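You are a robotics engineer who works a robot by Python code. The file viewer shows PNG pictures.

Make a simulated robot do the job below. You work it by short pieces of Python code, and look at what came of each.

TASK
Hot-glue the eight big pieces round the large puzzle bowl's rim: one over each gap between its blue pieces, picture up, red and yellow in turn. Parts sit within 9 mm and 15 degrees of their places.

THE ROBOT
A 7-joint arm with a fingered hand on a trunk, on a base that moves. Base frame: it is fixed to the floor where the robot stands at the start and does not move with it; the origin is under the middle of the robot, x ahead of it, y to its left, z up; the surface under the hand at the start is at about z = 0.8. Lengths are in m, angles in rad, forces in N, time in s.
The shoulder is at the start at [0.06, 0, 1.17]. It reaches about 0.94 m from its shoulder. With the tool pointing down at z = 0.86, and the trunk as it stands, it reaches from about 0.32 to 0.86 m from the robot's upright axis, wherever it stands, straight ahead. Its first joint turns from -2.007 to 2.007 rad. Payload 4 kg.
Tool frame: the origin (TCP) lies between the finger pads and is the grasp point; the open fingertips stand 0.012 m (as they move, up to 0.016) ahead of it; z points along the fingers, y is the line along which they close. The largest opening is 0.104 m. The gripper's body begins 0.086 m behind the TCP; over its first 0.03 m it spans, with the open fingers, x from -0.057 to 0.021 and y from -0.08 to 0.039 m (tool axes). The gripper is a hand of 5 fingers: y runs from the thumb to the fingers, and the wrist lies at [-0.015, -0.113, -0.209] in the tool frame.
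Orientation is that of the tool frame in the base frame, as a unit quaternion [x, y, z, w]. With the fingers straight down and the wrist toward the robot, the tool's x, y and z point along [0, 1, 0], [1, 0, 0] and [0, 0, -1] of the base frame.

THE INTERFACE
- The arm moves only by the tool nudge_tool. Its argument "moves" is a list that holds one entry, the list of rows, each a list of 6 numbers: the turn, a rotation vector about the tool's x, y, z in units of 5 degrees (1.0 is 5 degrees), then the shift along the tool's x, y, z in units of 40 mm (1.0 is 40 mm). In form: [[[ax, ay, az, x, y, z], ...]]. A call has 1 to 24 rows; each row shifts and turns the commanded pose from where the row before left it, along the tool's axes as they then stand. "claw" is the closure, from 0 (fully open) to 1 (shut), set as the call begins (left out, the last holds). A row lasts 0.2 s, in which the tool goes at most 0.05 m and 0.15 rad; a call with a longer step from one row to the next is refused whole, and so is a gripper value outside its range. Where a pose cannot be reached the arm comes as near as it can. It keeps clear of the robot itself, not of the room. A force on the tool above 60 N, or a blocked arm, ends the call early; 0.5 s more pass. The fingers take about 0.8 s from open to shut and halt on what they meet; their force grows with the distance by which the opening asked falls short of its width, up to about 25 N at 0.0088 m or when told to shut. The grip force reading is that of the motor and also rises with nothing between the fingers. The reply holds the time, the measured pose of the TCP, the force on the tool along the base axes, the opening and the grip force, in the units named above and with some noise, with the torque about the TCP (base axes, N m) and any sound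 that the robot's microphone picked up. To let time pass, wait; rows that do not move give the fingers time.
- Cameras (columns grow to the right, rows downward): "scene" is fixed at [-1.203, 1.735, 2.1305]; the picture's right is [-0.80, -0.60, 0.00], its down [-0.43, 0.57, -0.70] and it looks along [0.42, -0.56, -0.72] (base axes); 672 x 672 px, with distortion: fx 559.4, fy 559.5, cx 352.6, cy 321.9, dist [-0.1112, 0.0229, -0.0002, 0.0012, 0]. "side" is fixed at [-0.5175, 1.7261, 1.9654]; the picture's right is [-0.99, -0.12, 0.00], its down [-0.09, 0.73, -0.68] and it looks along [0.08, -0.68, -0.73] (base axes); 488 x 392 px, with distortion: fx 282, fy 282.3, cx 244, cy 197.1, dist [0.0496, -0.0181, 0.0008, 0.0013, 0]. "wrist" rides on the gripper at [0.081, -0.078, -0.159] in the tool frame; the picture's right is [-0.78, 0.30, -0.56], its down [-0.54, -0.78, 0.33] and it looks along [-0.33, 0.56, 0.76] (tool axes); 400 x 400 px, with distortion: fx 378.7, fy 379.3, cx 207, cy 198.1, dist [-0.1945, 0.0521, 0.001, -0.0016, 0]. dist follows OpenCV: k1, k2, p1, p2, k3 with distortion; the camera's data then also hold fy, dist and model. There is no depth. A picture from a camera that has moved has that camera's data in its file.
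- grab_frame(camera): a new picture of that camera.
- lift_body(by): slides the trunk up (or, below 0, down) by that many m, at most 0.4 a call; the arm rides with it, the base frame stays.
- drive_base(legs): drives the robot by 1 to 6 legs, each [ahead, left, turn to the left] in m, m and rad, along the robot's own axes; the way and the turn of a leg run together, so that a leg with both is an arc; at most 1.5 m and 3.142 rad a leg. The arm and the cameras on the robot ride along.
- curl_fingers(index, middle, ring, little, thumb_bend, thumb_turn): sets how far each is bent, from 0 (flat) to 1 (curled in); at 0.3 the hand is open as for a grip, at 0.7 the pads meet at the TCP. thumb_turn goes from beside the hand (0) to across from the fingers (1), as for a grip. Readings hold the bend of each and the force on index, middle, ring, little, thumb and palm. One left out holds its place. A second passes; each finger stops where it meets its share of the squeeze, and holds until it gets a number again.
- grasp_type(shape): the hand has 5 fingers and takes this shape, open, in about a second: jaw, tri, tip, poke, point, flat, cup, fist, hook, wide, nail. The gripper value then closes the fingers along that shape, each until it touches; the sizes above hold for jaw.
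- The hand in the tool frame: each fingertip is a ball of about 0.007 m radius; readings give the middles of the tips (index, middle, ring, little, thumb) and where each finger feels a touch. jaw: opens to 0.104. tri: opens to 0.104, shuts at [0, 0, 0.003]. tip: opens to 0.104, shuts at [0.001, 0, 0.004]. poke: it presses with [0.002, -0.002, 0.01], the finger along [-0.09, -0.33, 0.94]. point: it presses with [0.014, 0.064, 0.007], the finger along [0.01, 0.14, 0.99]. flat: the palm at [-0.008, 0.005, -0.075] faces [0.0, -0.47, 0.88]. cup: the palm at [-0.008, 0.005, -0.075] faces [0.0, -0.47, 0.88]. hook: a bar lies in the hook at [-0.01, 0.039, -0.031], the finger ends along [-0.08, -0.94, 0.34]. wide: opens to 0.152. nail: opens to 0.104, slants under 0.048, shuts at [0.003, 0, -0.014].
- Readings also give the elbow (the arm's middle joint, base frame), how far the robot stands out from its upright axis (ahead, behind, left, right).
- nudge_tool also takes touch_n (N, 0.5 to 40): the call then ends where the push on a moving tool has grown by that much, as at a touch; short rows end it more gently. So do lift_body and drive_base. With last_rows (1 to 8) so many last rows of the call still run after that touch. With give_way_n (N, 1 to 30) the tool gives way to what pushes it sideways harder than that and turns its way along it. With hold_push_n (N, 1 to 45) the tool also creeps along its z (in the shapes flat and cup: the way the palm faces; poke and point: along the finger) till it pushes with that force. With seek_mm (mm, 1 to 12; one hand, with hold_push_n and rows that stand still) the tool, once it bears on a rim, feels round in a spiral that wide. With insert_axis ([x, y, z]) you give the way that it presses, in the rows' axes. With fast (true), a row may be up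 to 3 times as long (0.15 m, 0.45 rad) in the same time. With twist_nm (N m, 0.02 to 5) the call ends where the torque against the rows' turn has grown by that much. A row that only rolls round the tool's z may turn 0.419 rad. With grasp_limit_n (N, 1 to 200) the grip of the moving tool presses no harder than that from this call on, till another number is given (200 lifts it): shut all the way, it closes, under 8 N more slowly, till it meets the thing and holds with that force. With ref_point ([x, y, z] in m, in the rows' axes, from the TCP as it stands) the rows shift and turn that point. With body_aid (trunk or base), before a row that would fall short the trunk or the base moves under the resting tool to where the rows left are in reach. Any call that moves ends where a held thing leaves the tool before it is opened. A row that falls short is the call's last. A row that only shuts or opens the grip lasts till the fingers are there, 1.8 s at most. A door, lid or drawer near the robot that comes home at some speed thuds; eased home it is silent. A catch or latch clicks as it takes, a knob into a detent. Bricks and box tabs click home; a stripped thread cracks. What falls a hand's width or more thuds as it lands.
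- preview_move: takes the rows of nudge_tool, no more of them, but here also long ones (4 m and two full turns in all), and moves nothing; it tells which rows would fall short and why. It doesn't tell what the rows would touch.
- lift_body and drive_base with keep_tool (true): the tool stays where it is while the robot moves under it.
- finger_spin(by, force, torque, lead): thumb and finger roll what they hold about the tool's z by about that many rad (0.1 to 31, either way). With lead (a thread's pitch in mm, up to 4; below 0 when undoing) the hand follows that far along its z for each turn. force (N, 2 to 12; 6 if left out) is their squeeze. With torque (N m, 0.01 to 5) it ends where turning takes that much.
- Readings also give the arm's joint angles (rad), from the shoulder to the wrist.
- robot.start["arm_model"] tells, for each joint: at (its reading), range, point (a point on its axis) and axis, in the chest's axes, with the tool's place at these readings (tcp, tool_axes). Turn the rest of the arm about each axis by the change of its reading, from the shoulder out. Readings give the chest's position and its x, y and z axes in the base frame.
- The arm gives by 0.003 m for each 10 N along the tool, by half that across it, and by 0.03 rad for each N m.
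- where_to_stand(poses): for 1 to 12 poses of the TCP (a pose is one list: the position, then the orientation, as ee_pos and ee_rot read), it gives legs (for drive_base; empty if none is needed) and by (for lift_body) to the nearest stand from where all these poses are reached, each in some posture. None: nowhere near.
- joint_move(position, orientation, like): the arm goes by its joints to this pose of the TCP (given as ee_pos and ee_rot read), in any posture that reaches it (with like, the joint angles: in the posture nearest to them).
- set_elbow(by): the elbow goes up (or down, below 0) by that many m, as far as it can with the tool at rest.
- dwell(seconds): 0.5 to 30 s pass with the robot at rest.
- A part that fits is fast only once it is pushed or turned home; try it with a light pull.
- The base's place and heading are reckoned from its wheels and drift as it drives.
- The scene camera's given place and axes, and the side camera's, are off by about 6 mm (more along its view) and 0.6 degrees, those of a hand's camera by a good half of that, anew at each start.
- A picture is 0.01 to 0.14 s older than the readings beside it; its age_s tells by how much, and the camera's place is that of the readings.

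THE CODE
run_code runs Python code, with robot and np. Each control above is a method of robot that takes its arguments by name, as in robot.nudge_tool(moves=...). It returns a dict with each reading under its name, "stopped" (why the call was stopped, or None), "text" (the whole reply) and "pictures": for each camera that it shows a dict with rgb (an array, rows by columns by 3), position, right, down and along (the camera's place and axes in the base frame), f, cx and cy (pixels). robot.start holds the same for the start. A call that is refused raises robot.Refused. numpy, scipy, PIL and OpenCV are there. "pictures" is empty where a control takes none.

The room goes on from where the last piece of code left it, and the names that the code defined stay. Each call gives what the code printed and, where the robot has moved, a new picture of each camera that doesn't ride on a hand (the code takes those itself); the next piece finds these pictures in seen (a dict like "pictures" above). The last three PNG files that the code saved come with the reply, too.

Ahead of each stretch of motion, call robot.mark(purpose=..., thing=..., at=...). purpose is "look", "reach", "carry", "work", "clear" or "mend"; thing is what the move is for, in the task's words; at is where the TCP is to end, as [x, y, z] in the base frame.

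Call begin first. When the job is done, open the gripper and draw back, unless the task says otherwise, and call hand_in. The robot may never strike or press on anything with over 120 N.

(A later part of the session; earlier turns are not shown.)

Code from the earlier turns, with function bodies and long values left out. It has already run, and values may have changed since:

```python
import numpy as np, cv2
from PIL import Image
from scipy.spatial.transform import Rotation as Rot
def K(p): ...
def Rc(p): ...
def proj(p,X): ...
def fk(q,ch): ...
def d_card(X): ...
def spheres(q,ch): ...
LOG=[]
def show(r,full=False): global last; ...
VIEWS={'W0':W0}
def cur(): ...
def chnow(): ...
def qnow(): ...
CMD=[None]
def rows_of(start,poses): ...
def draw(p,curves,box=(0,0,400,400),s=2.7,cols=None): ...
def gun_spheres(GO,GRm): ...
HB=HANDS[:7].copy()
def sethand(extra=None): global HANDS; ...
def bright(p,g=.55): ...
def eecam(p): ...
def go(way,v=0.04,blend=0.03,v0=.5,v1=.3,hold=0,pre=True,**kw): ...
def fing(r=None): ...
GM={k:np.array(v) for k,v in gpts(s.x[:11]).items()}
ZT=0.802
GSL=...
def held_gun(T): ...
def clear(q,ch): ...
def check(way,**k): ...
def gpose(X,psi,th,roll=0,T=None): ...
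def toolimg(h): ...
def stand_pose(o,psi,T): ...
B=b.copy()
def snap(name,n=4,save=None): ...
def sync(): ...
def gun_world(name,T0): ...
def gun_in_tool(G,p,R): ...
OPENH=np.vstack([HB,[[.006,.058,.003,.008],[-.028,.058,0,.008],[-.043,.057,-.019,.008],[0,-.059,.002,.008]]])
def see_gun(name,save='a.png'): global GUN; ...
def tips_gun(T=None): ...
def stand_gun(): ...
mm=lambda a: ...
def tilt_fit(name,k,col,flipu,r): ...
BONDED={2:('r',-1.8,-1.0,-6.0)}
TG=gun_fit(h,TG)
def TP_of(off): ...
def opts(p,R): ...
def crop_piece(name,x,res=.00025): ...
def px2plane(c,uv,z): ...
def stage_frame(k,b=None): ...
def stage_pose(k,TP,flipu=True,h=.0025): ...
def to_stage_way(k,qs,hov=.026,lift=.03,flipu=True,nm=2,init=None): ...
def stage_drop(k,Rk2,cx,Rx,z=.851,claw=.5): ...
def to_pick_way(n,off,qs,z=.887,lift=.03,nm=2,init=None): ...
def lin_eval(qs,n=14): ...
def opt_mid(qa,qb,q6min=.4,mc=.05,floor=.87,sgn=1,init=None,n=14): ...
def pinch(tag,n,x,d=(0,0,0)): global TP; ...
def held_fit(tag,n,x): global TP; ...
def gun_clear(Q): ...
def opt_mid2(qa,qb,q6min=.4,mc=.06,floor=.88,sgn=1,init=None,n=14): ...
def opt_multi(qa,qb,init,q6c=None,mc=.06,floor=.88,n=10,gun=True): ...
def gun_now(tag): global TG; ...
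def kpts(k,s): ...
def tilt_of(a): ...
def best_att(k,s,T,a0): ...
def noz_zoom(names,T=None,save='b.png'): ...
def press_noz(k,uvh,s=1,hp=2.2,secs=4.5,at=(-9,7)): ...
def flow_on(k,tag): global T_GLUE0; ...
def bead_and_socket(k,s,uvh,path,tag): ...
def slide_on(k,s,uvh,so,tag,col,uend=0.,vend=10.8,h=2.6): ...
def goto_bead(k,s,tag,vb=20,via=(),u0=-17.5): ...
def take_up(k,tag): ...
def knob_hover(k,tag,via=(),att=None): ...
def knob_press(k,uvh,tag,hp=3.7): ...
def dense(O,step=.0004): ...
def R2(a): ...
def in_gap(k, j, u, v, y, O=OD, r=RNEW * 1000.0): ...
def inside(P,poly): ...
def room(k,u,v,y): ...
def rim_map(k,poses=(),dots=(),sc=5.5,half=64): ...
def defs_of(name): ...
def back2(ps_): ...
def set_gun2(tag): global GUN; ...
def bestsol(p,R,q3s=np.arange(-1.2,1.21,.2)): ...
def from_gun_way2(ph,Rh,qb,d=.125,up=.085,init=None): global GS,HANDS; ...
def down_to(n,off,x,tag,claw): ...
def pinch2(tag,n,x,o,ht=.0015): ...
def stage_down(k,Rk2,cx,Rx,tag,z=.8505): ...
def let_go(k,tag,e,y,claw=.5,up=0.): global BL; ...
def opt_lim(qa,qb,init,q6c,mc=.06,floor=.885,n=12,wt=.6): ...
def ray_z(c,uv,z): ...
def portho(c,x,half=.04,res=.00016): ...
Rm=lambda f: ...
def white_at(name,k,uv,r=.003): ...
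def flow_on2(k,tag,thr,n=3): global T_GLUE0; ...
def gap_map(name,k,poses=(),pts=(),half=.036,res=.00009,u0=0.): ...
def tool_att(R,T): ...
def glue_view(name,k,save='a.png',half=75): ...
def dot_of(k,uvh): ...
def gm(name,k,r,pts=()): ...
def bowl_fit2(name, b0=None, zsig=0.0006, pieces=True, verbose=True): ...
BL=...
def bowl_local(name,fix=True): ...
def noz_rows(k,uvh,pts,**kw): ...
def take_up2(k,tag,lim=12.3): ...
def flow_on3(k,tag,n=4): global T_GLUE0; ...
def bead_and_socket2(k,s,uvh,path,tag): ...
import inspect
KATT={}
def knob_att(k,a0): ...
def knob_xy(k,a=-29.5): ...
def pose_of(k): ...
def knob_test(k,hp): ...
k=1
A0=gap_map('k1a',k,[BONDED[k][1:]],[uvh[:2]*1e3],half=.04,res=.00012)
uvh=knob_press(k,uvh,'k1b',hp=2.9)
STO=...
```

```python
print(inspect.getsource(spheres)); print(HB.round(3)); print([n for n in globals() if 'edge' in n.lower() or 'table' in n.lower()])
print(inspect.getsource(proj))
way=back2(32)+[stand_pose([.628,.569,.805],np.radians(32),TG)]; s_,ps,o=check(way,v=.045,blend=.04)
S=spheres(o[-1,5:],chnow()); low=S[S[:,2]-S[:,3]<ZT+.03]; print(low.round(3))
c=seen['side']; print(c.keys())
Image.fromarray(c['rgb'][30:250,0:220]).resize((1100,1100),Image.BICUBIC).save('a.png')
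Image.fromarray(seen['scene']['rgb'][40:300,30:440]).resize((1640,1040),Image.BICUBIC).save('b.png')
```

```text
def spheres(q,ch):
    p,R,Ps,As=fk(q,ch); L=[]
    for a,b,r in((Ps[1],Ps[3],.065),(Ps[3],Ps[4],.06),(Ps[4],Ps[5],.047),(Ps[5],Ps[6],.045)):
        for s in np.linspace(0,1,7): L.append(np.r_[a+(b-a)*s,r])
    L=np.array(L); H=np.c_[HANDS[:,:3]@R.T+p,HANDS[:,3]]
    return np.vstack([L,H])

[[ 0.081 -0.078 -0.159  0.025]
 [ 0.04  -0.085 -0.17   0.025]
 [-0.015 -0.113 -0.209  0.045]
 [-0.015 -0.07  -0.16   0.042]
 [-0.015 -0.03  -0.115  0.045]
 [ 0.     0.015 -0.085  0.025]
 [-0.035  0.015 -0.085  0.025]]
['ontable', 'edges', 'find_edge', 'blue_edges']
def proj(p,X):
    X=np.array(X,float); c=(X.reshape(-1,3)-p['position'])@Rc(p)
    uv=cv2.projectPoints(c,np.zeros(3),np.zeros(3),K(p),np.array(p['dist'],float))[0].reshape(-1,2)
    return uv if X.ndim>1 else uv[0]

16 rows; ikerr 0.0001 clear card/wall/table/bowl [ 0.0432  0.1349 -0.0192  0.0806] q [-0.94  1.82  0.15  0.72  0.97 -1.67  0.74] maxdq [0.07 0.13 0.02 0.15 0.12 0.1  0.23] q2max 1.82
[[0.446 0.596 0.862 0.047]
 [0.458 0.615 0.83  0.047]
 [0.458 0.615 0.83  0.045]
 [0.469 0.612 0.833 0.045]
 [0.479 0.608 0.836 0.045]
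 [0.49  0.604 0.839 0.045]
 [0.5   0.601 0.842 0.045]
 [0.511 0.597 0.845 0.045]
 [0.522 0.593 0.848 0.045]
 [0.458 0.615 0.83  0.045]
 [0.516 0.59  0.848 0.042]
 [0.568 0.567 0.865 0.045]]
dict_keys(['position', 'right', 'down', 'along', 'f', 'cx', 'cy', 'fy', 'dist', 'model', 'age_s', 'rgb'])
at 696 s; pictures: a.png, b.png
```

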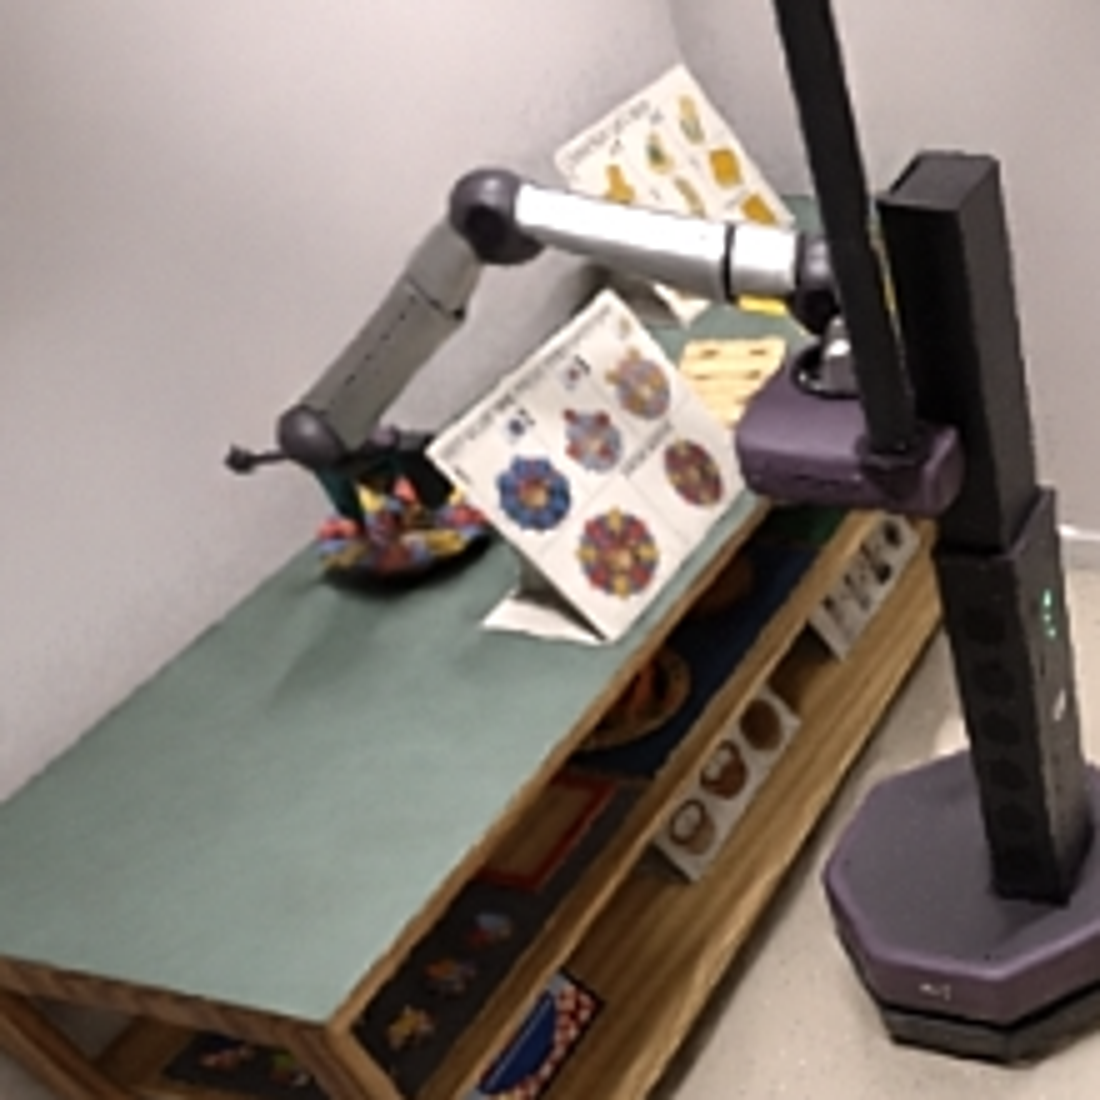

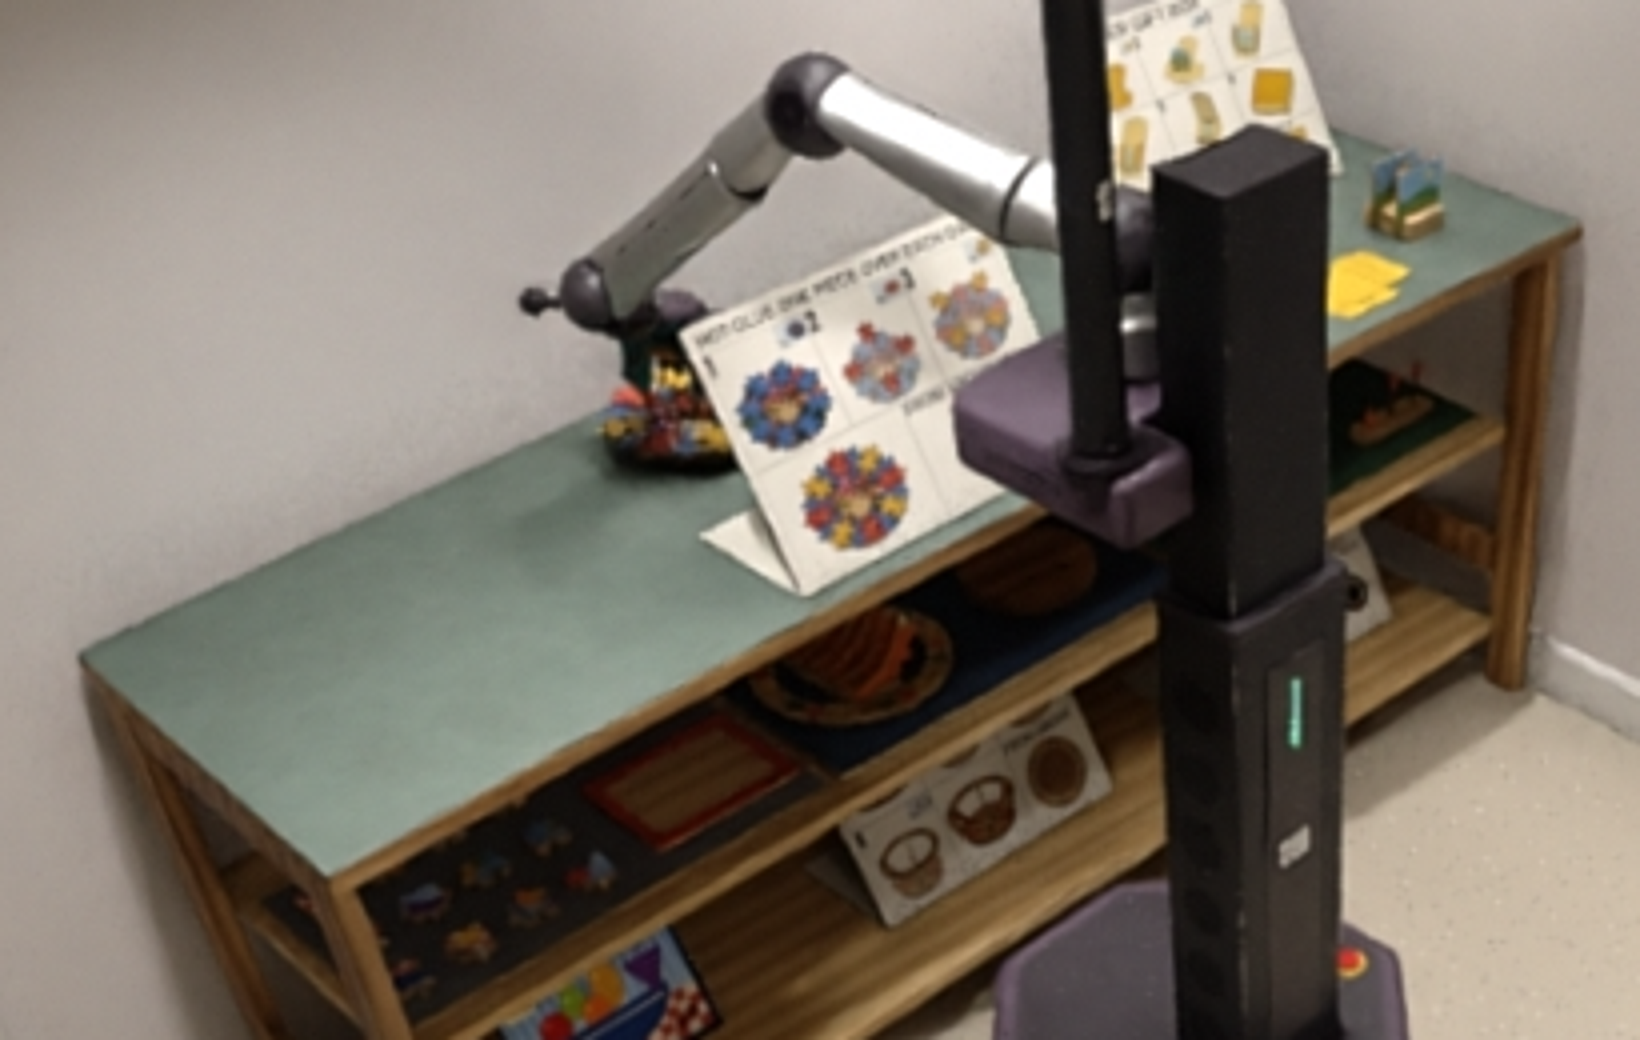

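```python
def bp(c,uv,z):
    n=cv2.undistortPoints(np.array([[uv]],float),K(c),np.array(c['dist'],float))[0,0]; d=Rc(c)@np.r_[n,1]; o=np.array(c['position']); return o+d*(z-o[2])/d[2]
for uv in [(332,1020),(500,815),(650,640),(750,520)]:
    print('side',bp(seen['side'],(uv[0]/5-.4,30+uv[1]/5-.4),.802).round(3))
for uv in [(333,875),(600,735),(900,572),(1575,225),(82,657)]:
    print('scene',bp(seen['scene'],(30+uv[0]/4-.375,40+uv[1]/4-.375),.802).round(3))
# wrist size from the pictures
q=qnow(); p,R,Ps,As=fk(q,chnow()); print(np.array(Ps).round(3))
for cam,box,sc in (('side',(30,90,110,150),12),('scene',(150,80,230,140),12)):
    c=seen[cam]; u=proj(c,Ps[5]); dist=(Ps[5]-c['position'])@np.array(c['along']); print(cam,u,dist,'mm/px',dist/c['f']*1e3)
Image.fromarray(np.hstack([np.array(Image.fromarray(seen['side']['rgb'][90:150,30:110]).resize((800,600),Image.BICUBIC)),np.array(Image.fromarray(seen['scene']['rgb'][80:140,150:230]).resize((800,600),Image.BICUBIC))])).save('a.png')
```

```text
side [0.459 1.    0.802]
side [0.426 0.712 0.802]
side [0.381 0.393 0.802]
side [0.345 0.121 0.802]
scene [0.511 0.98  0.802]
scene [0.473 0.675 0.802]
scene [0.439 0.271 0.802]
scene [ 0.322 -0.963  0.802]
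scene [1.068 0.919 0.802]
[[0.123 0.198 1.107]
 [0.123 0.198 1.207]
 [0.223 0.216 1.232]
 [0.457 0.259 1.292]
 [0.536 0.299 1.223]
 [0.705 0.383 1.078]
 [0.726 0.332 1.035]]
side [ 61.1896 114.4977] 1.6562796545847922 mm/px 5.87333210845671
scene [183.8245 118.5037] 2.3073415713447694 mm/px 4.124672097505845
at 696 s; pictures: a.png
```

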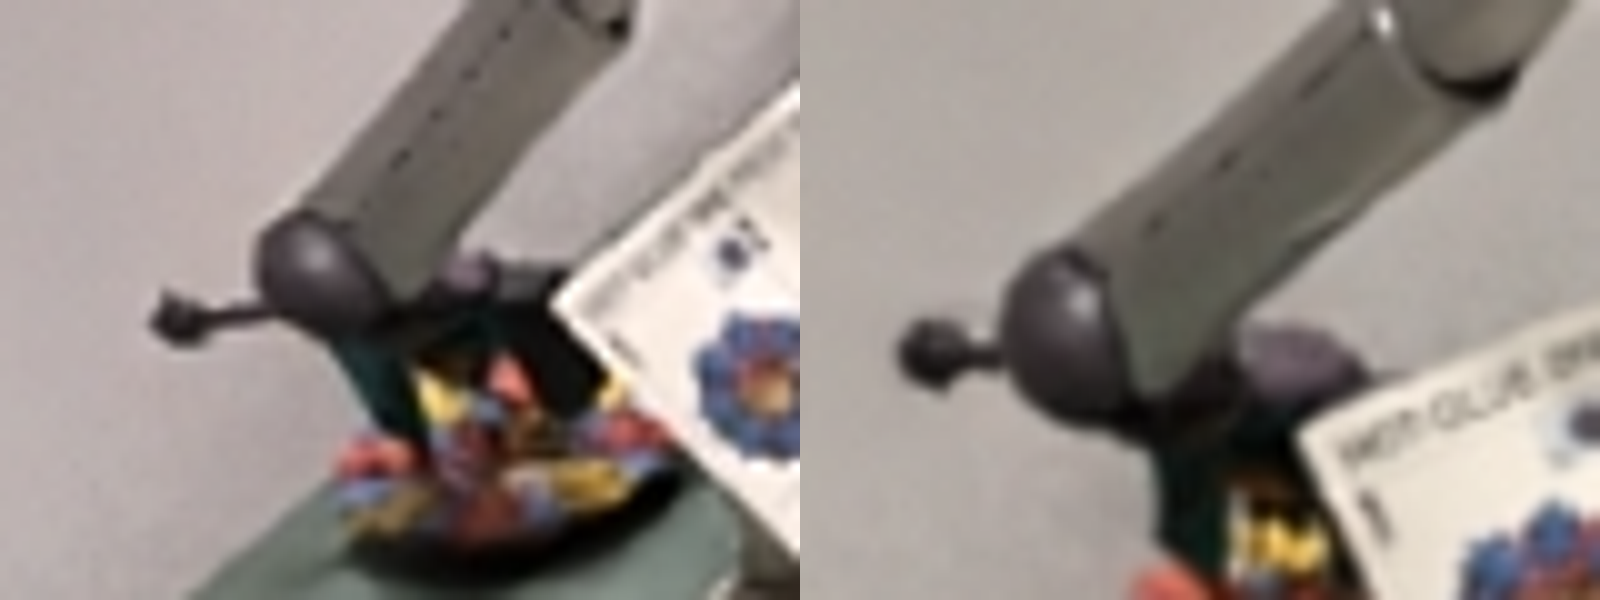

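```python
print({k_:np.round(v,3).tolist() for k_,v in GM.items()}); print(GSL.round(3))
A=[];b=[];n=0
for l in LOG:
    if l.get('ee_pos') and 583.5<l['clock']:
        F=np.array(l.get('mean force') or l['contact_force'])
        if abs(F[2]+3.65)<(.35 if l.get('mean force') else .9):
            R=Rot.from_quat(l['ee_rot']).as_matrix(); g=np.array([0,0,-3.65])
            A.append(np.c_[[np.cross(R[:,j],g) for j in range(3)]].T); b.append(l['ft_torque']); n+=1
            if l['clock']<588: print(l['clock'],l['ee_pos'],l['ee_rot'],l['ft_torque'])
A=np.vstack(A); b=np.hstack(b); c,*_=np.linalg.lstsq(A,b,rcond=None); print(n,c,np.sqrt(np.diag(np.linalg.inv(A.T@A)))*np.std(A@c-b),'in gun',TG[1].T@(c-TG[0]))
# upright samples from all grasps
for l in LOG:
    if l.get('ee_pos') and l['ee_pos'][1]>.53 and abs(l['contact_force'][2]+3.65)<1 and l['ee_pos'][2]<1.0:
        R=Rot.from_quat(l['ee_rot']).as_matrix()
        if R[2,0]>.95: t=np.array(l['ft_torque']); d=np.array([t[1],-t[0],0])/3.65; print(l['clock'],(R.T@d*1e3).round(0))
print([n for n in VIEWS if 'gun' in n.lower() or n.startswith(('u','s'))])
```

```text
{'lfb': [0.016, 0.018, 0.131], 'lft': [0.016, 0.018, 0.14], 'lbt': [-0.028, 0.018, 0.14], 'lbb': [-0.028, 0.018, 0.131], 'led': [-0.021, 0.0, 0.154], 'noz': [0.113, 0.0, 0.135], 'sb': [-0.045, 0.0, 0.135], 'se': [-0.089, 0.0, 0.135], 'p1': [-0.02, 0.014, 0.04], 'p2': [-0.02, 0.014, 0.095], 'bbl0': [-0.04, 0.024, 0.0]}
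[[-0.03   0.     0.136  0.02 ]
 [ 0.     0.     0.136  0.02 ]
 [ 0.03   0.     0.136  0.02 ]
 [ 0.06   0.     0.136  0.015]
 [-0.085  0.     0.136  0.007]
 [-0.065  0.     0.136  0.007]
 [-0.013  0.     0.05   0.02 ]
 [-0.013  0.     0.09   0.02 ]
 [-0.037 -0.02   0.004  0.005]
 [-0.037 -0.02   0.023  0.005]
 [-0.037  0.02   0.004  0.005]
 [-0.037  0.02   0.023  0.005]
 [ 0.037 -0.02   0.004  0.005]
 [ 0.037 -0.02   0.023  0.005]
 [ 0.037  0.02   0.004  0.005]
 [ 0.037  0.02   0.023  0.005]
 [ 0.108  0.     0.135  0.004]]
587.0 [0.7127, 0.2434, 0.9149] [0.993, 0.054, -0.079, 0.064] [-0.04, -0.15, 0.01]
52 [-0.0427 -0.0161 -0.0584] [0.0011 0.0021 0.008 ] in gun [-0.0017 -0.0075  0.0434]
38.5 [ -4. -13. -56.]
58.1 [ -1. -21. -60.]
127.3 [ -2. -23. -60.]
128.3 [ -3. -17. -56.]
216.3 [ -2.  -6. -57.]
217.2 [  0.  -9. -29.]
266.5 [ -4.  -7. -60.]
267.5 [ -2.  -4. -30.]
326.9 [ -2. -10. -57.]
327.8 [ -0. -25. -50.]
476.9 [  3. -22. -59.]
['s2a', 's2b', 's3a', 's4a', 's4b', 's5a', 's5b']
at 696 s; pictures: none, as the robot has not moved
```

```python
def tilt_pose(o,psi,pitch,roll,T,lift=0.):
    Rg=Rot.from_euler('ZYX',np.radians([psi,pitch,roll])).as_matrix(); R=Rg@T[1].T
    low=min((Rg@[a,b,0])[2] for a in(-.04,.04) for b in(-.024,.024))
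    return np.array(o)+[0,0,lift-low]-R@T[0],R
def back3(psi,pitch,roll,sto):
    p,R=CMD[0]
    return [(p+[-0.002,0.002,.03],R),gpose([.835,.38,.96],26,76,0,TG),gpose([.80,.54,1.0],32,48,2,TG),gpose([.745,.635,.99],psi+2,15,roll-2,TG),tilt_pose(sto,psi,pitch,roll,TG,.012)]
sync(); STO=np.array([.638,.574,.805])
for psi,pitch,roll in ((22,5,8),(25,5,8),(28,5,8),(25,6,6)):
    way=back3(psi,pitch,roll,STO)+[tilt_pose(STO,psi,pitch,roll,TG,-.004)]
    sethand(); print(psi,pitch,roll,end=' '); s_,ps,o=check(way,v=.045,blend=.04)
    print('   ',robot.preview_move(moves=[rows_of(s_,ps)])['text'].split('\n')[0][:200],'wrist',fk(o[-1,5:],chnow())[2][5].round(3))
sethand(held_gun(TG)); _,ps,o=check(back3(25,5,8,STO),v=.045,blend=.04); print(o[:,1:5].round(3))
```

```text
22 5 8 16 rows; ikerr 0.0001 clear card/wall/table/bowl [0.0461 0.1333 0.0117 0.0805] q [-0.93  1.83  0.22  0.57  1.15 -1.61  0.6 ] maxdq [0.07 0.13 0.02 0.17 0.11 0.11 0.22] q2max 1.83
    every row is in reach wrist [0.484 0.646 0.861]
25 5 8 16 rows; ikerr 0.0001 clear card/wall/table/bowl [0.0461 0.1333 0.0117 0.0804] q [-0.92  1.8   0.22  0.64  1.1  -1.59  0.64] maxdq [0.07 0.13 0.02 0.17 0.11 0.11 0.22] q2max 1.8
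    every row is in reach wrist [0.481 0.638 0.861]
28 5 8 16 rows; ikerr 0.0001 clear card/wall/table/bowl [0.0461 0.1333 0.0117 0.0804] q [-0.91  1.78  0.22  0.7   1.05 -1.57  0.68] maxdq [0.07 0.12 0.02 0.16 0.11 0.1  0.22] q2max 1.78
    every row is in reach wrist [0.478 0.63  0.861]
25 6 6 16 rows; ikerr 0.0001 clear card/wall/table/bowl [0.0462 0.1333 0.0092 0.0799] q [-0.93  1.82  0.2   0.62  1.11 -1.59  0.6 ] maxdq [0.07 0.13 0.02 0.18 0.11 0.11 0.22] q2max 1.82
    every row is in reach wrist [0.481 0.64  0.858]
16 rows; ikerr 0.0001 clear card/wall/table/bowl [0.0462 0.1115 0.0148 0.0273] q [-0.91  1.75  0.22  0.71  1.1  -1.6   0.65] maxdq [0.07 0.12 0.02 0.16 0.11 0.1  0.22] q2max 1.75
[[0.055 0.112 0.067 0.027]
 [0.059 0.116 0.095 0.055]
 [0.06  0.12  0.119 0.079]
 [0.058 0.126 0.143 0.108]
 [0.053 0.136 0.162 0.14 ]
 [0.046 0.149 0.173 0.15 ]
 [0.052 0.163 0.173 0.156]
 [0.062 0.178 0.163 0.17 ]
 [0.074 0.193 0.148 0.183]
 [0.091 0.207 0.128 0.195]
 [0.109 0.222 0.109 0.212]
 [0.128 0.238 0.091 0.23 ]
 [0.145 0.247 0.068 0.233]
 [0.149 0.245 0.045 0.228]
 [0.149 0.24  0.026 0.223]
 [0.149 0.237 0.015 0.221]]
at 696 s; pictures: scene, side
```

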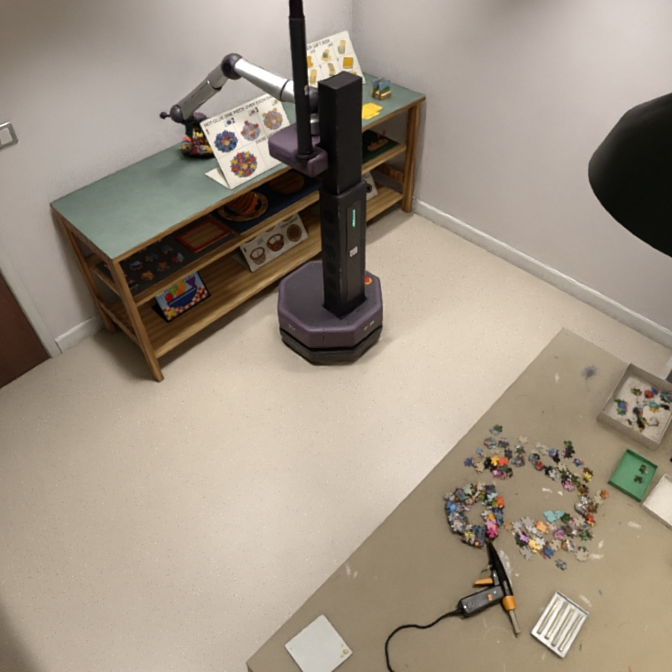

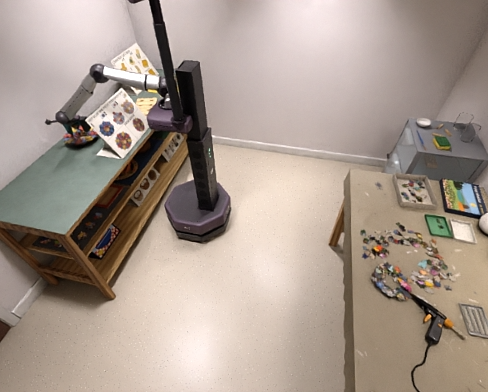

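```python
way=back3(25,5,8,STO)
robot.mark(purpose='carry',thing='glue gun back to its place',at=tilt_pose(STO,25,5,8,TG)[0].round(3).tolist())
go(way,blend=.04,v=.04,v0=.3,v1=.2); sync(); gun_now('back3a'); fing()
sethand(); print(clear(qnow(),chnow()))
```

```text
t 700.4 p [0.7069, 0.5675, 0.9073] F [-0.9, -0.7, -4.3] w 0.0314 g 22.5 ff [8.6, 0.0, 16.3, 0.1, 3.2, 16.0] stop None
  err [ 0.0009  0.0006 -0.001 ] [-0.0029 -0.0004 -0.0002] q [-0.899, 1.758, 0.255, 0.707, 1.065, -1.611, 0.642]
   ['touch: [[0.0064, -0.0042, -0.0254], -, [-0.0252, -0.017, -0.0473], -, [0.0476, -0.0172, -0.007]]']
gunfit n 32 13 rms 0.29 noz tool [ 47.3 -22.8  57.6] dir [ 0.014 -0.278  0.96 ] up [0.94  0.331 0.082]
tool: noz [ 47.3 -22.8  57.6] handle top/bot [ 12.3   0.1 -64.7] [-44.2 -19.  -72.5] trig [  1.5 -13.9 -31.1]
world: o [0.6394 0.5723 0.8224] ypr [25.2  5.6  7.3] noz [0.7601 0.6101 0.945 ]
tau -16.2 pitch 0.8 tips in gun [[34.7, -0.1, 91.5], [38.1, -6.2, 78.0], [8.8, -1.0, 60.0], [11.7, -6.3, 53.0], [50.7, 19.1, 131.0]]
  t 700.4 bend [0.83, 0.81, 0.92, 0.88, 0.49, 0.7] ff [8.6, 0.0, 16.3, 0.1, 3.2, 16.0] F [-0.9, -0.7, -4.3] tq [0.0, -0.17, 0.01] 
   tips [[0.0049, -0.0155, -0.021], [-0.0098, -0.0154, -0.0172], [-0.0254, -0.0179, -0.0482], [-0.0337, -0.0162, -0.0446], [0.0488, -0.0242, -0.0075]] 
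   touch: [[0.0064, -0.0042, -0.0254], -, [-0.0252, -0.017, -0.0473], -, [0.0476, -0.0172, -0.007]]
(np.float64(0.14929003258638074), np.float64(0.2915275346314018), np.float64(0.026407751310199123), np.float64(0.22073315158237997))
at 700 s; pictures: scene, side, a.png
```

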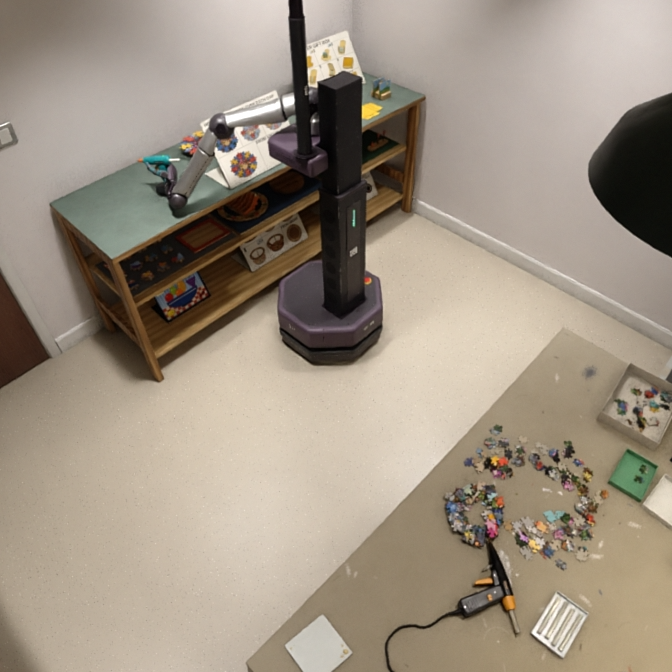

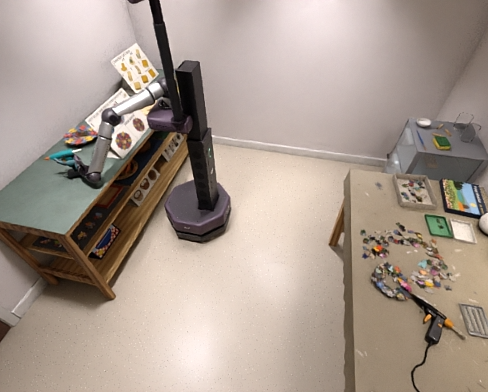

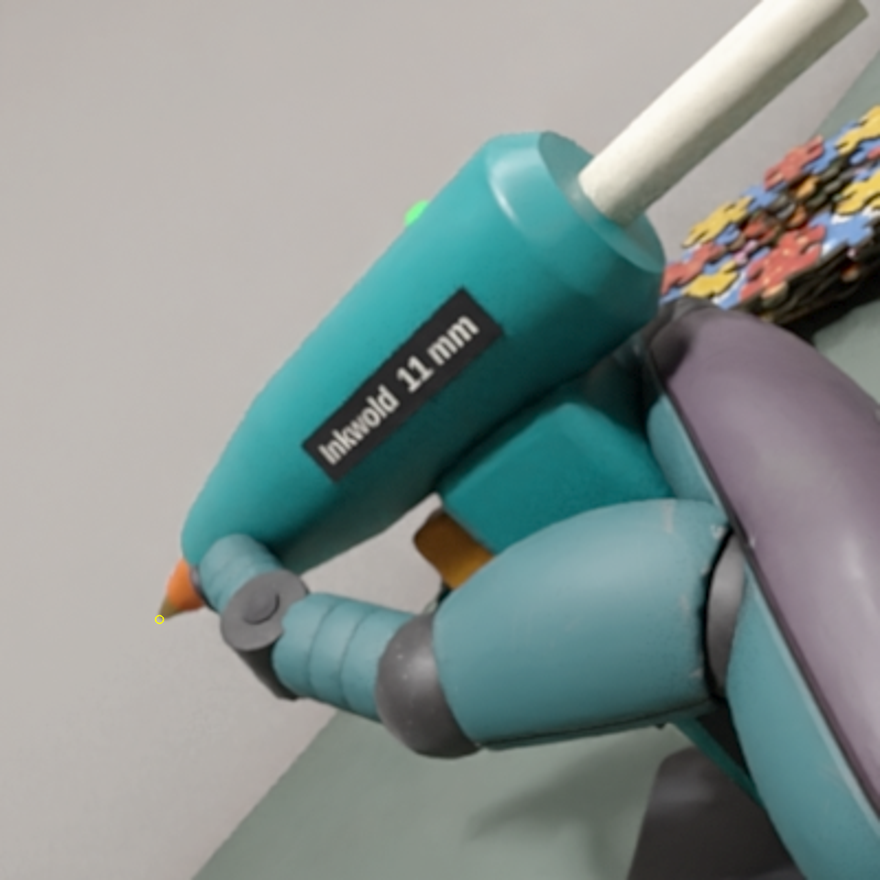

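```python
p,R=CMD[0]
r_=go([(p+[0,0,-.0112],R)],v=.006,v0=.8,v1=.35,hold=2); print(last.get('mean force'))
for i in range(4):
    if (last.get('mean force') or last['contact_force'])[2]>-2.3: break
    p,R=CMD[0]; go([(p+[0,0,-.0012],R)],v=.004,v0=1,v1=1,hold=2); print(last.get('mean force'))
gun_now('back3b'); fing(); print(clear(qnow(),chnow()))
```

```text
t 701.6 p [0.7057, 0.5685, 0.8971] F [-0.8, -0.3, 1.7] w 0.0319 g 22.1 ff [7.6, 0.1, 16.8, 0.0, 3.3, 16.7] stop None
  err [-0.001   0.0006  0.0014] [-0.0006  0.0011 -0.0011] q [-0.904, 1.794, 0.255, 0.656, 1.063, -1.6, 0.63]
   ['touch: [[0.0056, -0.0031, -0.0243], -, [-0.0262, -0.0172, -0.0466], -, [0.0481, -0.0183, -0.0065]]']
[-0.95, -0.19, 0.62]
gunfit n 32 13 rms 0.29 noz tool [ 48.1 -22.6  57.5] dir [ 0.019 -0.278  0.961] up [0.941 0.33  0.076]
tool: noz [ 48.1 -22.6  57.5] handle top/bot [ 12.4   0.3 -64.6] [-44.1 -18.7 -72.1] trig [  1.8 -13.7 -31. ]
world: o [0.6387 0.5732 0.8125] ypr [25.2  5.4  7.2] noz [0.759  0.6111 0.9355]
tau -16.1 pitch 1.1 tips in gun [[34.6, -0.0, 91.1], [38.0, -6.1, 77.6], [8.6, -0.8, 59.7], [11.4, -6.1, 52.7], [50.9, 19.1, 130.5]]
  t 701.6 bend [0.83, 0.81, 0.92, 0.88, 0.49, 0.7] ff [7.6, 0.1, 16.8, 0.0, 3.3, 16.7] F [-0.95, -0.19, 0.62] tq [0.03, -0.07, 0.02] 
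   tips [[0.0049, -0.0155, -0.021], [-0.0098, -0.0154, -0.0172], [-0.0254, -0.0179, -0.0482], [-0.0337, -0.0162, -0.0446], [0.0488, -0.0242, -0.0075]] 
   touch: [[0.0056, -0.0031, -0.0243], -, [-0.0262, -0.0172, -0.0466], -, [0.0481, -0.0183, -0.0065]]
(np.float64(0.14607720717871958), np.float64(0.2905181901293768), np.float64(0.017387588277765542), np.float64(0.21918670568969137))
at 702 s; pictures: scene, side, a.png
```

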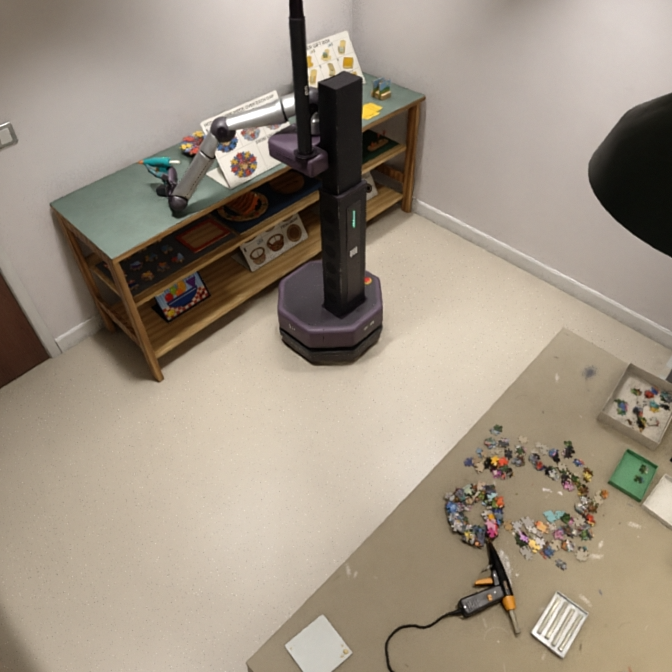

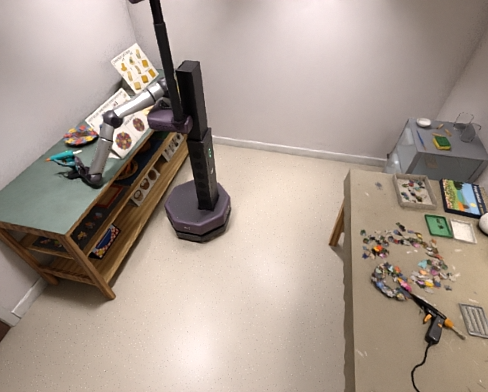

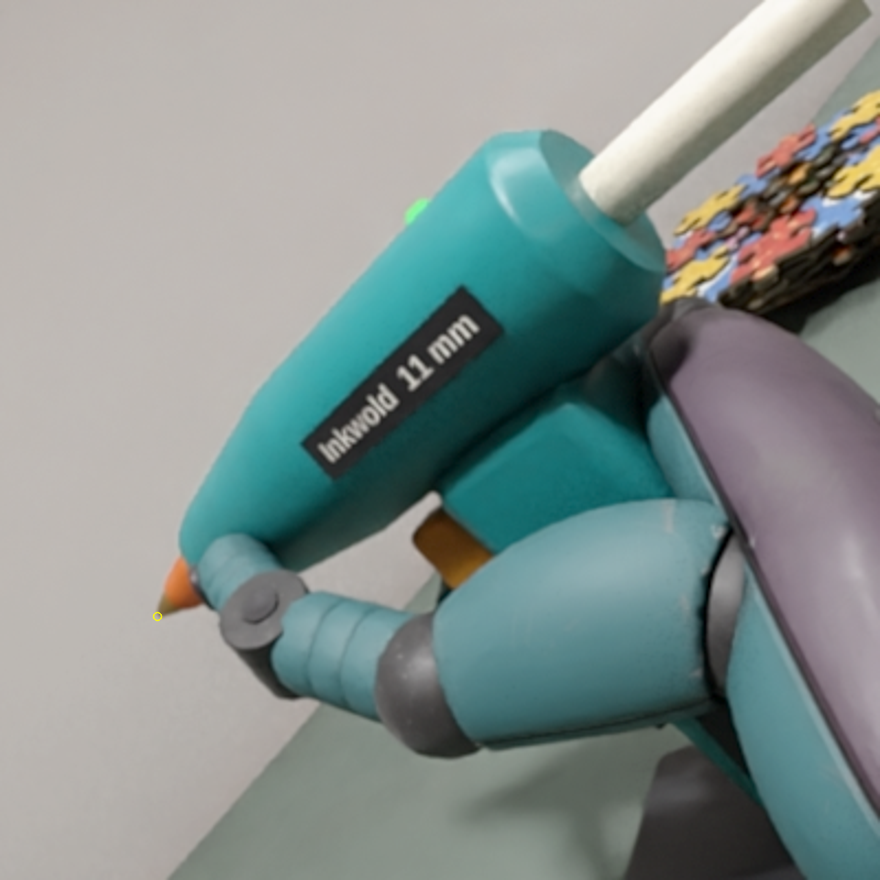

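```python
robot.mark(purpose='clear',thing='glue gun',at=cur()[0].round(3).tolist())
show(robot.curl_fingers(index=.3,middle=.3,ring=.3,little=.3,thumb_bend=.26,thumb_turn=.62)); fing()
h=snap('back3c'); GUN=gun_world('back3c',TG)
Image.fromarray(draw(bright(toolimg(h)),[],(0,0,400,400),1.8)).save('a.png'); print(last['text'])
```

```text
t 703.1 p [0.7068, 0.5673, 0.8942] F [-0.3, -0.9, -1.5] w 0.0911 g 0.2 ff [0.1, 0.0, 0.0, 0.1, 0.1, 1.6] stop None
  t 703.1 bend [0.53, 0.47, 0.73, 0.7, 0.34, 0.62] ff [0.1, 0.0, 0.0, 0.1, 0.1, 1.6] F [-0.43, -0.32, -0.32] tq [0.01, -0.06, 0.04] 
   tips [[0.0059, 0.0301, 0.0028], [-0.0105, 0.0341, 0.0089], [-0.0262, 0.0074, -0.0143], [-0.0375, 0.015, -0.0202], [0.0552, -0.061, -0.013]]
gunfit n 32 15 rms 0.19 noz tool [ 58.  -40.7  49. ] dir [ 0.125 -0.369  0.921] up [ 0.973  0.228 -0.04 ]
gun world [0.6535 0.5678 0.8042] ypr [32.2  0.4 -0.2]
clock: 703.1
ee_pos: [0.7068, 0.5673, 0.8942]
ee_rot: [0.708, 0.144, 0.691, 0.026]
contact_force: [-0.3, -0.9, -1.5]
mean force: [-0.43, -0.32, -0.32]
ft_torque: [0.01, -0.06, 0.04]
grip_width: 0.0911
grasp_force: 0.2
shape: fingers
bend: [0.53, 0.47, 0.73, 0.7, 0.34, 0.62]
finger forces: [0.1, 0.0, 0.0, 0.1, 0.1, 1.6]
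fingertips: [[0.0059, 0.0301, 0.0028], [-0.0105, 0.0341, 0.0089], [-0.0262, 0.0074, -0.0143], [-0.0375, 0.015, -0.0202], [0.0552, -0.061, -0.013]]
joint angles: [-0.906, 1.799, 0.255, 0.653, 1.061, -1.6, 0.639]
elbow: [0.3604, 0.4372, 1.128]
trunk travel left (down, up): [-0.789, 0.201]
robot x, y, heading: [0.0622, 0.2033, -0.111]
stands out: [0.628, 0.276, 0.544, 0.276]
chest position: [0.0635, 0.2048, 1.2077]
chest axes: [[0.9938, -0.1115, -0.0014], [0.1115, 0.9938, -0.0024], [0.0016, 0.0022, 1.0]]
at 703 s; pictures: scene, side, a.png
```

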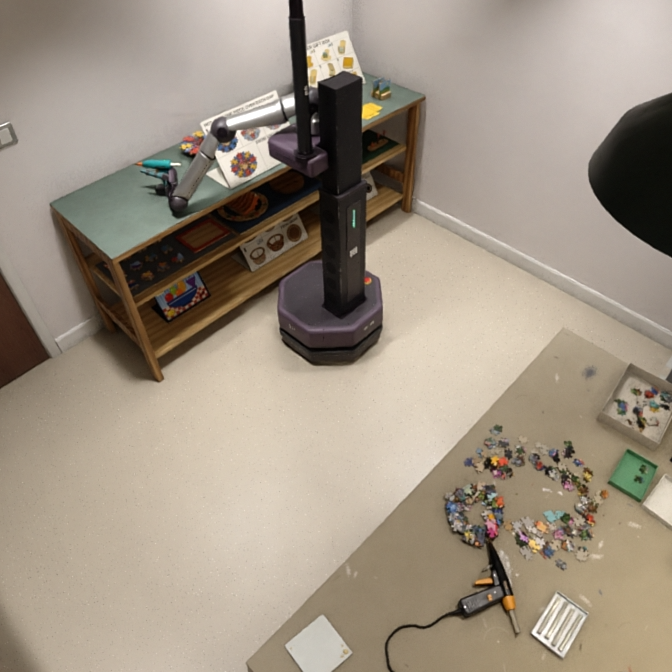

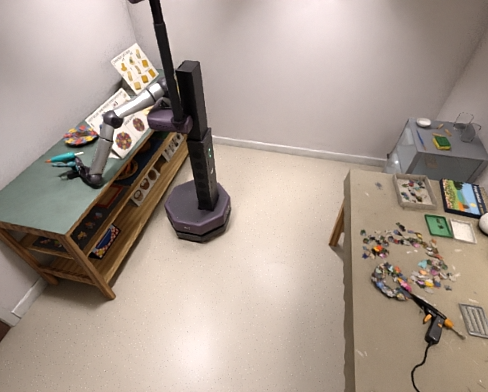

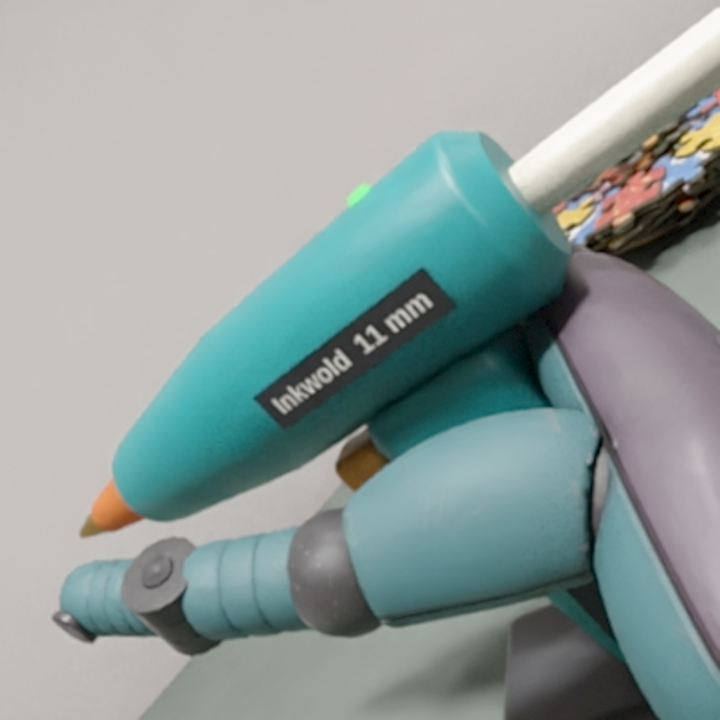

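```python
sync(); p,R=CMD[0]; T=gun_in_tool(GUN,p,R)
print({k_:((T[0]+T[1]@v)*1e3).round(0).tolist() for k_,v in dict(rear=[-.04,0,.135],mid=[0,0,.135],stick=[-.089,0,.135],ht=[-.0115,0,.1],hb=[-.0145,0,.04],trig=[.0245,0,.088]).items()})
HANDS=OPENH; GS=gun_spheres(GUN[0],Rot.from_euler('z',GUN[1]).as_matrix())
for side in (.17,.1,.05,.25):
    v=R@np.array([0,side,-1]); v[2]=0; v/=np.linalg.norm(v)
    w=[(p+.03*v+[0,0,-.001],R),(p+.1*v,R),(p+.135*v+[0,0,.035],R),(p+.145*v+[0,0,.11],R)]
    s_,ps,o=check(w,v=.02,blend=.02); print(side,(gun_clear(o[:,5:])*1e3).round(0))
print(robot.preview_move(moves=[rows_of(s_,ps)])['text'])
```

```text
{'rear': [38.0, 16.0, -92.0], 'mid': [44.0, 1.0, -55.0], 'stick': [32.0, 34.0, -137.0], 'ht': [8.0, -3.0, -64.0], 'hb': [-50.0, -16.0, -64.0], 'trig': [1.0, -19.0, -30.0]}
13 rows; ikerr 0.0002 clear card/wall/table/bowl [0.072  0.2662 0.0127 0.178 ] q [-0.89  1.34  0.37  1.51  1.18 -1.92  0.95] maxdq [0.01 0.05 0.01 0.09 0.01 0.04 0.05] q2max 1.78
0.17 [-7.  9. 12. 14. 17. 25. 35. 36. 38. 40. 46. 52. 57.]
13 rows; ikerr 0.0002 clear card/wall/table/bowl [0.0807 0.2665 0.0127 0.1788] q [-0.9   1.35  0.38  1.49  1.18 -1.93  0.93] maxdq [0.01 0.05 0.01 0.09 0.01 0.04 0.05] q2max 1.78
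0.1 [-8.  8. 12. 15. 22. 30. 31. 28. 34. 36. 42. 49. 53.]
13 rows; ikerr 0.0002 clear card/wall/table/bowl [0.0872 0.2667 0.0127 0.1794] q [-0.91  1.36  0.38  1.47  1.18 -1.93  0.92] maxdq [0.01 0.05 0.01 0.09 0.02 0.04 0.05] q2max 1.78
0.05 [-8.  8. 12. 15. 24. 33. 26. 21. 28. 30. 37. 44. 48.]
13 rows; ikerr 0.0002 clear card/wall/table/bowl [0.0629 0.2657 0.0127 0.177 ] q [-0.87  1.34  0.36  1.54  1.17 -1.92  0.97] maxdq [0.01 0.05 0.01 0.1  0.01 0.04 0.05] q2max 1.78
0.25 [-7.  9. 12. 10. 10. 18. 29. 33. 31. 32. 38. 45. 51.]
every row is in reach
fingertips at the last pose, as now bent (base frame): [[0.581, 0.485, 1.018], [0.587, 0.478, 1.003], [0.56, 0.496, 0.983], [0.555, 0.484, 0.974], [0.55, 0.582, 1.046]]
at 703 s; pictures: scene, side
```

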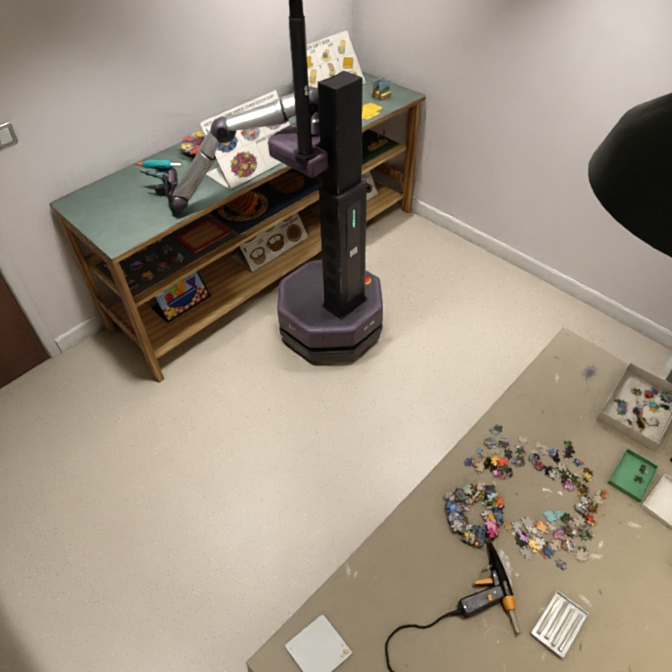

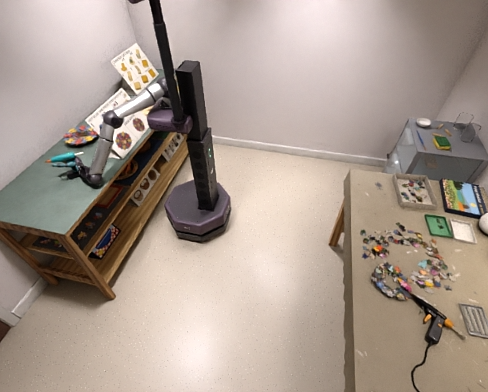

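```python
v=R@np.array([0,.14,-1]); v[2]=0; v/=np.linalg.norm(v)
w=[(p+.03*v+[0,0,-.001],R),(p+.1*v,R),(p+.135*v+[0,0,.035],R),(p+.14*v+[0,0,.10],R)]
ring=np.array([[B[0]+.11*np.cos(a),B[1]+.11*np.sin(a),.84] for a in np.linspace(0,2*np.pi,8,endpoint=False)])
for dp,rot in (([.02,.02,.19],[0,15,0]),([.04,.03,.2],[0,20,0]),([.04,.03,.2],[10,20,-5]),([.05,.03,.21],[15,20,-10]),([.06,.04,.21],[20,25,-10])):
    pe=p+.14*v+dp; Re=Rot.from_euler('xyz',rot,degrees=True).as_matrix()@R
    s_,ps,o=check(w+[(pe,Re)],v=.03,blend=.02); hh=dict(VIEWS['back3c']); hh['ee']=(pe,Re); c=eecam(hh)
    # line of sight against the card
    los=min(d_card(np.linspace(c['position'],x,60)).min() for x in ring)
    print(dp,rot,pe.round(3),'gun',(gun_clear(o[:,5:])[[4,-5,-3,-1]]*1e3).round(0),'uv',proj(c,ring).min(0).round(),proj(c,ring).max(0).round(),'los',round(los,3))
```

```text
12 rows; ikerr 0.0 clear card/wall/table/bowl [0.0806 0.2719 0.0126 0.1788] q [-0.8   1.06  0.5   1.57  1.27 -1.74  0.6 ] maxdq [0.03 0.1  0.04 0.13 0.03 0.06 0.09] q2max 1.77
[0.02, 0.02, 0.19] [0, 15, 0] [0.593 0.546 1.084] gun [ 34.  53.  83. 108.] uv [254. 154.] [374. 242.] los 0.015
13 rows; ikerr 0.0 clear card/wall/table/bowl [0.0809 0.2715 0.0126 0.1788] q [-0.77  1.03  0.53  1.51  1.31 -1.66  0.46] maxdq [0.03 0.1  0.04 0.12 0.03 0.06 0.11] q2max 1.77
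[0.04, 0.03, 0.2] [0, 20, 0] [0.613 0.556 1.094] gun [ 35.  60.  93. 117.] uv [253. 148.] [375. 234.] los 0.024
14 rows; ikerr 0.0 clear card/wall/table/bowl [0.0806 0.2709 0.0126 0.1787] q [-0.75  1.07  0.6   1.4   1.39 -1.72  0.57] maxdq [0.03 0.08 0.05 0.12 0.05 0.06 0.08] q2max 1.77
[0.04, 0.03, 0.2] [10, 20, -5] [0.613 0.556 1.094] gun [ 36.  61.  86. 104.] uv [225. 115.] [340. 210.] los 0.025
14 rows; ikerr 0.0 clear card/wall/table/bowl [0.0815 0.2722 0.0127 0.1789] q [-0.75  1.1   0.62  1.28  1.45 -1.76  0.59] maxdq [0.03 0.09 0.05 0.13 0.05 0.06 0.07] q2max 1.77
[0.05, 0.03, 0.21] [15, 20, -10] [0.623 0.556 1.104] gun [ 34.  64.  90. 108.] uv [208. 110.] [320. 208.] los 0.028
16 rows; ikerr 0.0 clear card/wall/table/bowl [0.0811 0.2713 0.0126 0.1788] q [-0.73  1.1   0.68  1.2   1.5  -1.73  0.55] maxdq [0.03 0.08 0.05 0.12 0.05 0.06 0.07] q2max 1.77
[0.06, 0.04, 0.21] [20, 25, -10] [0.633 0.566 1.104] gun [ 35.  68.  91. 100.] uv [186.  82.] [300. 182.] los 0.034
at 703 s; pictures: none, as the robot has not moved
```

```python
WB=w+[(pe,Re)]
robot.mark(purpose='clear',thing='glue gun',at=pe.round(3).tolist())
show(robot.nudge_tool(moves=[[[0.]*6]],claw=0.)); fing()
see_gun('back3d')
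assert abs(np.degrees(GUN[1])-32)<7 and np.linalg.norm(GUN[0][:2]-[.6535,.5678])<.012 and max(last['finger forces'][:5])<1.5
try: go(WB,v=.028,blend=.02,v0=.3,v1=.2)
except RuntimeError as e: print('stopped',e)
h=snap('final0'); Image.fromarray(h['rgb']).resize((1000,1000),Image.BICUBIC).save('b.png')
```

```text
t 704.0 p [0.7068, 0.5674, 0.8941] F [-1.0, -0.5, -0.9] w 0.1032 g 0.1 ff [0.0, 0.0, 0.1, 0.0, 0.0, 1.6] stop None
  t 704.0 bend [0.32, 0.3, 0.3, 0.3, 0.33, 0.97] ff [0.0, 0.0, 0.1, 0.0, 0.0, 1.6] F [-0.48, -0.83, -0.4] tq [0.01, -0.04, 0.07] 
   tips [[0.0059, 0.0549, 0.0044], [-0.0111, 0.059, 0.004], [-0.0274, 0.0598, 0.0005], [-0.0431, 0.0569, -0.0193], [0.0003, -0.0604, 0.0017]]
gunfit n 32 15 rms 0.18 noz tool [ 58.3 -40.4  49.1] dir [ 0.126 -0.367  0.921] up [ 0.973  0.229 -0.042]
gun world [0.6536 0.5678 0.8042] ypr [32.2  0.3 -0.2]
t 707.9 p [0.6333, 0.567, 1.1047] F [1.0, 0.2, 0.5] w 0.1032 g 0.1 ff [0.0, 0.0, 0.0, 0.1, 0.0, 0.0] stop None
  err [-0.0002  0.0011  0.0006] [-0.0056 -0.0008 -0.004 ] q [-0.857, 1.04, 0.435, 1.197, 1.682, -1.614, 0.546]
at 708 s; pictures: scene, side, a.png, b.png
```

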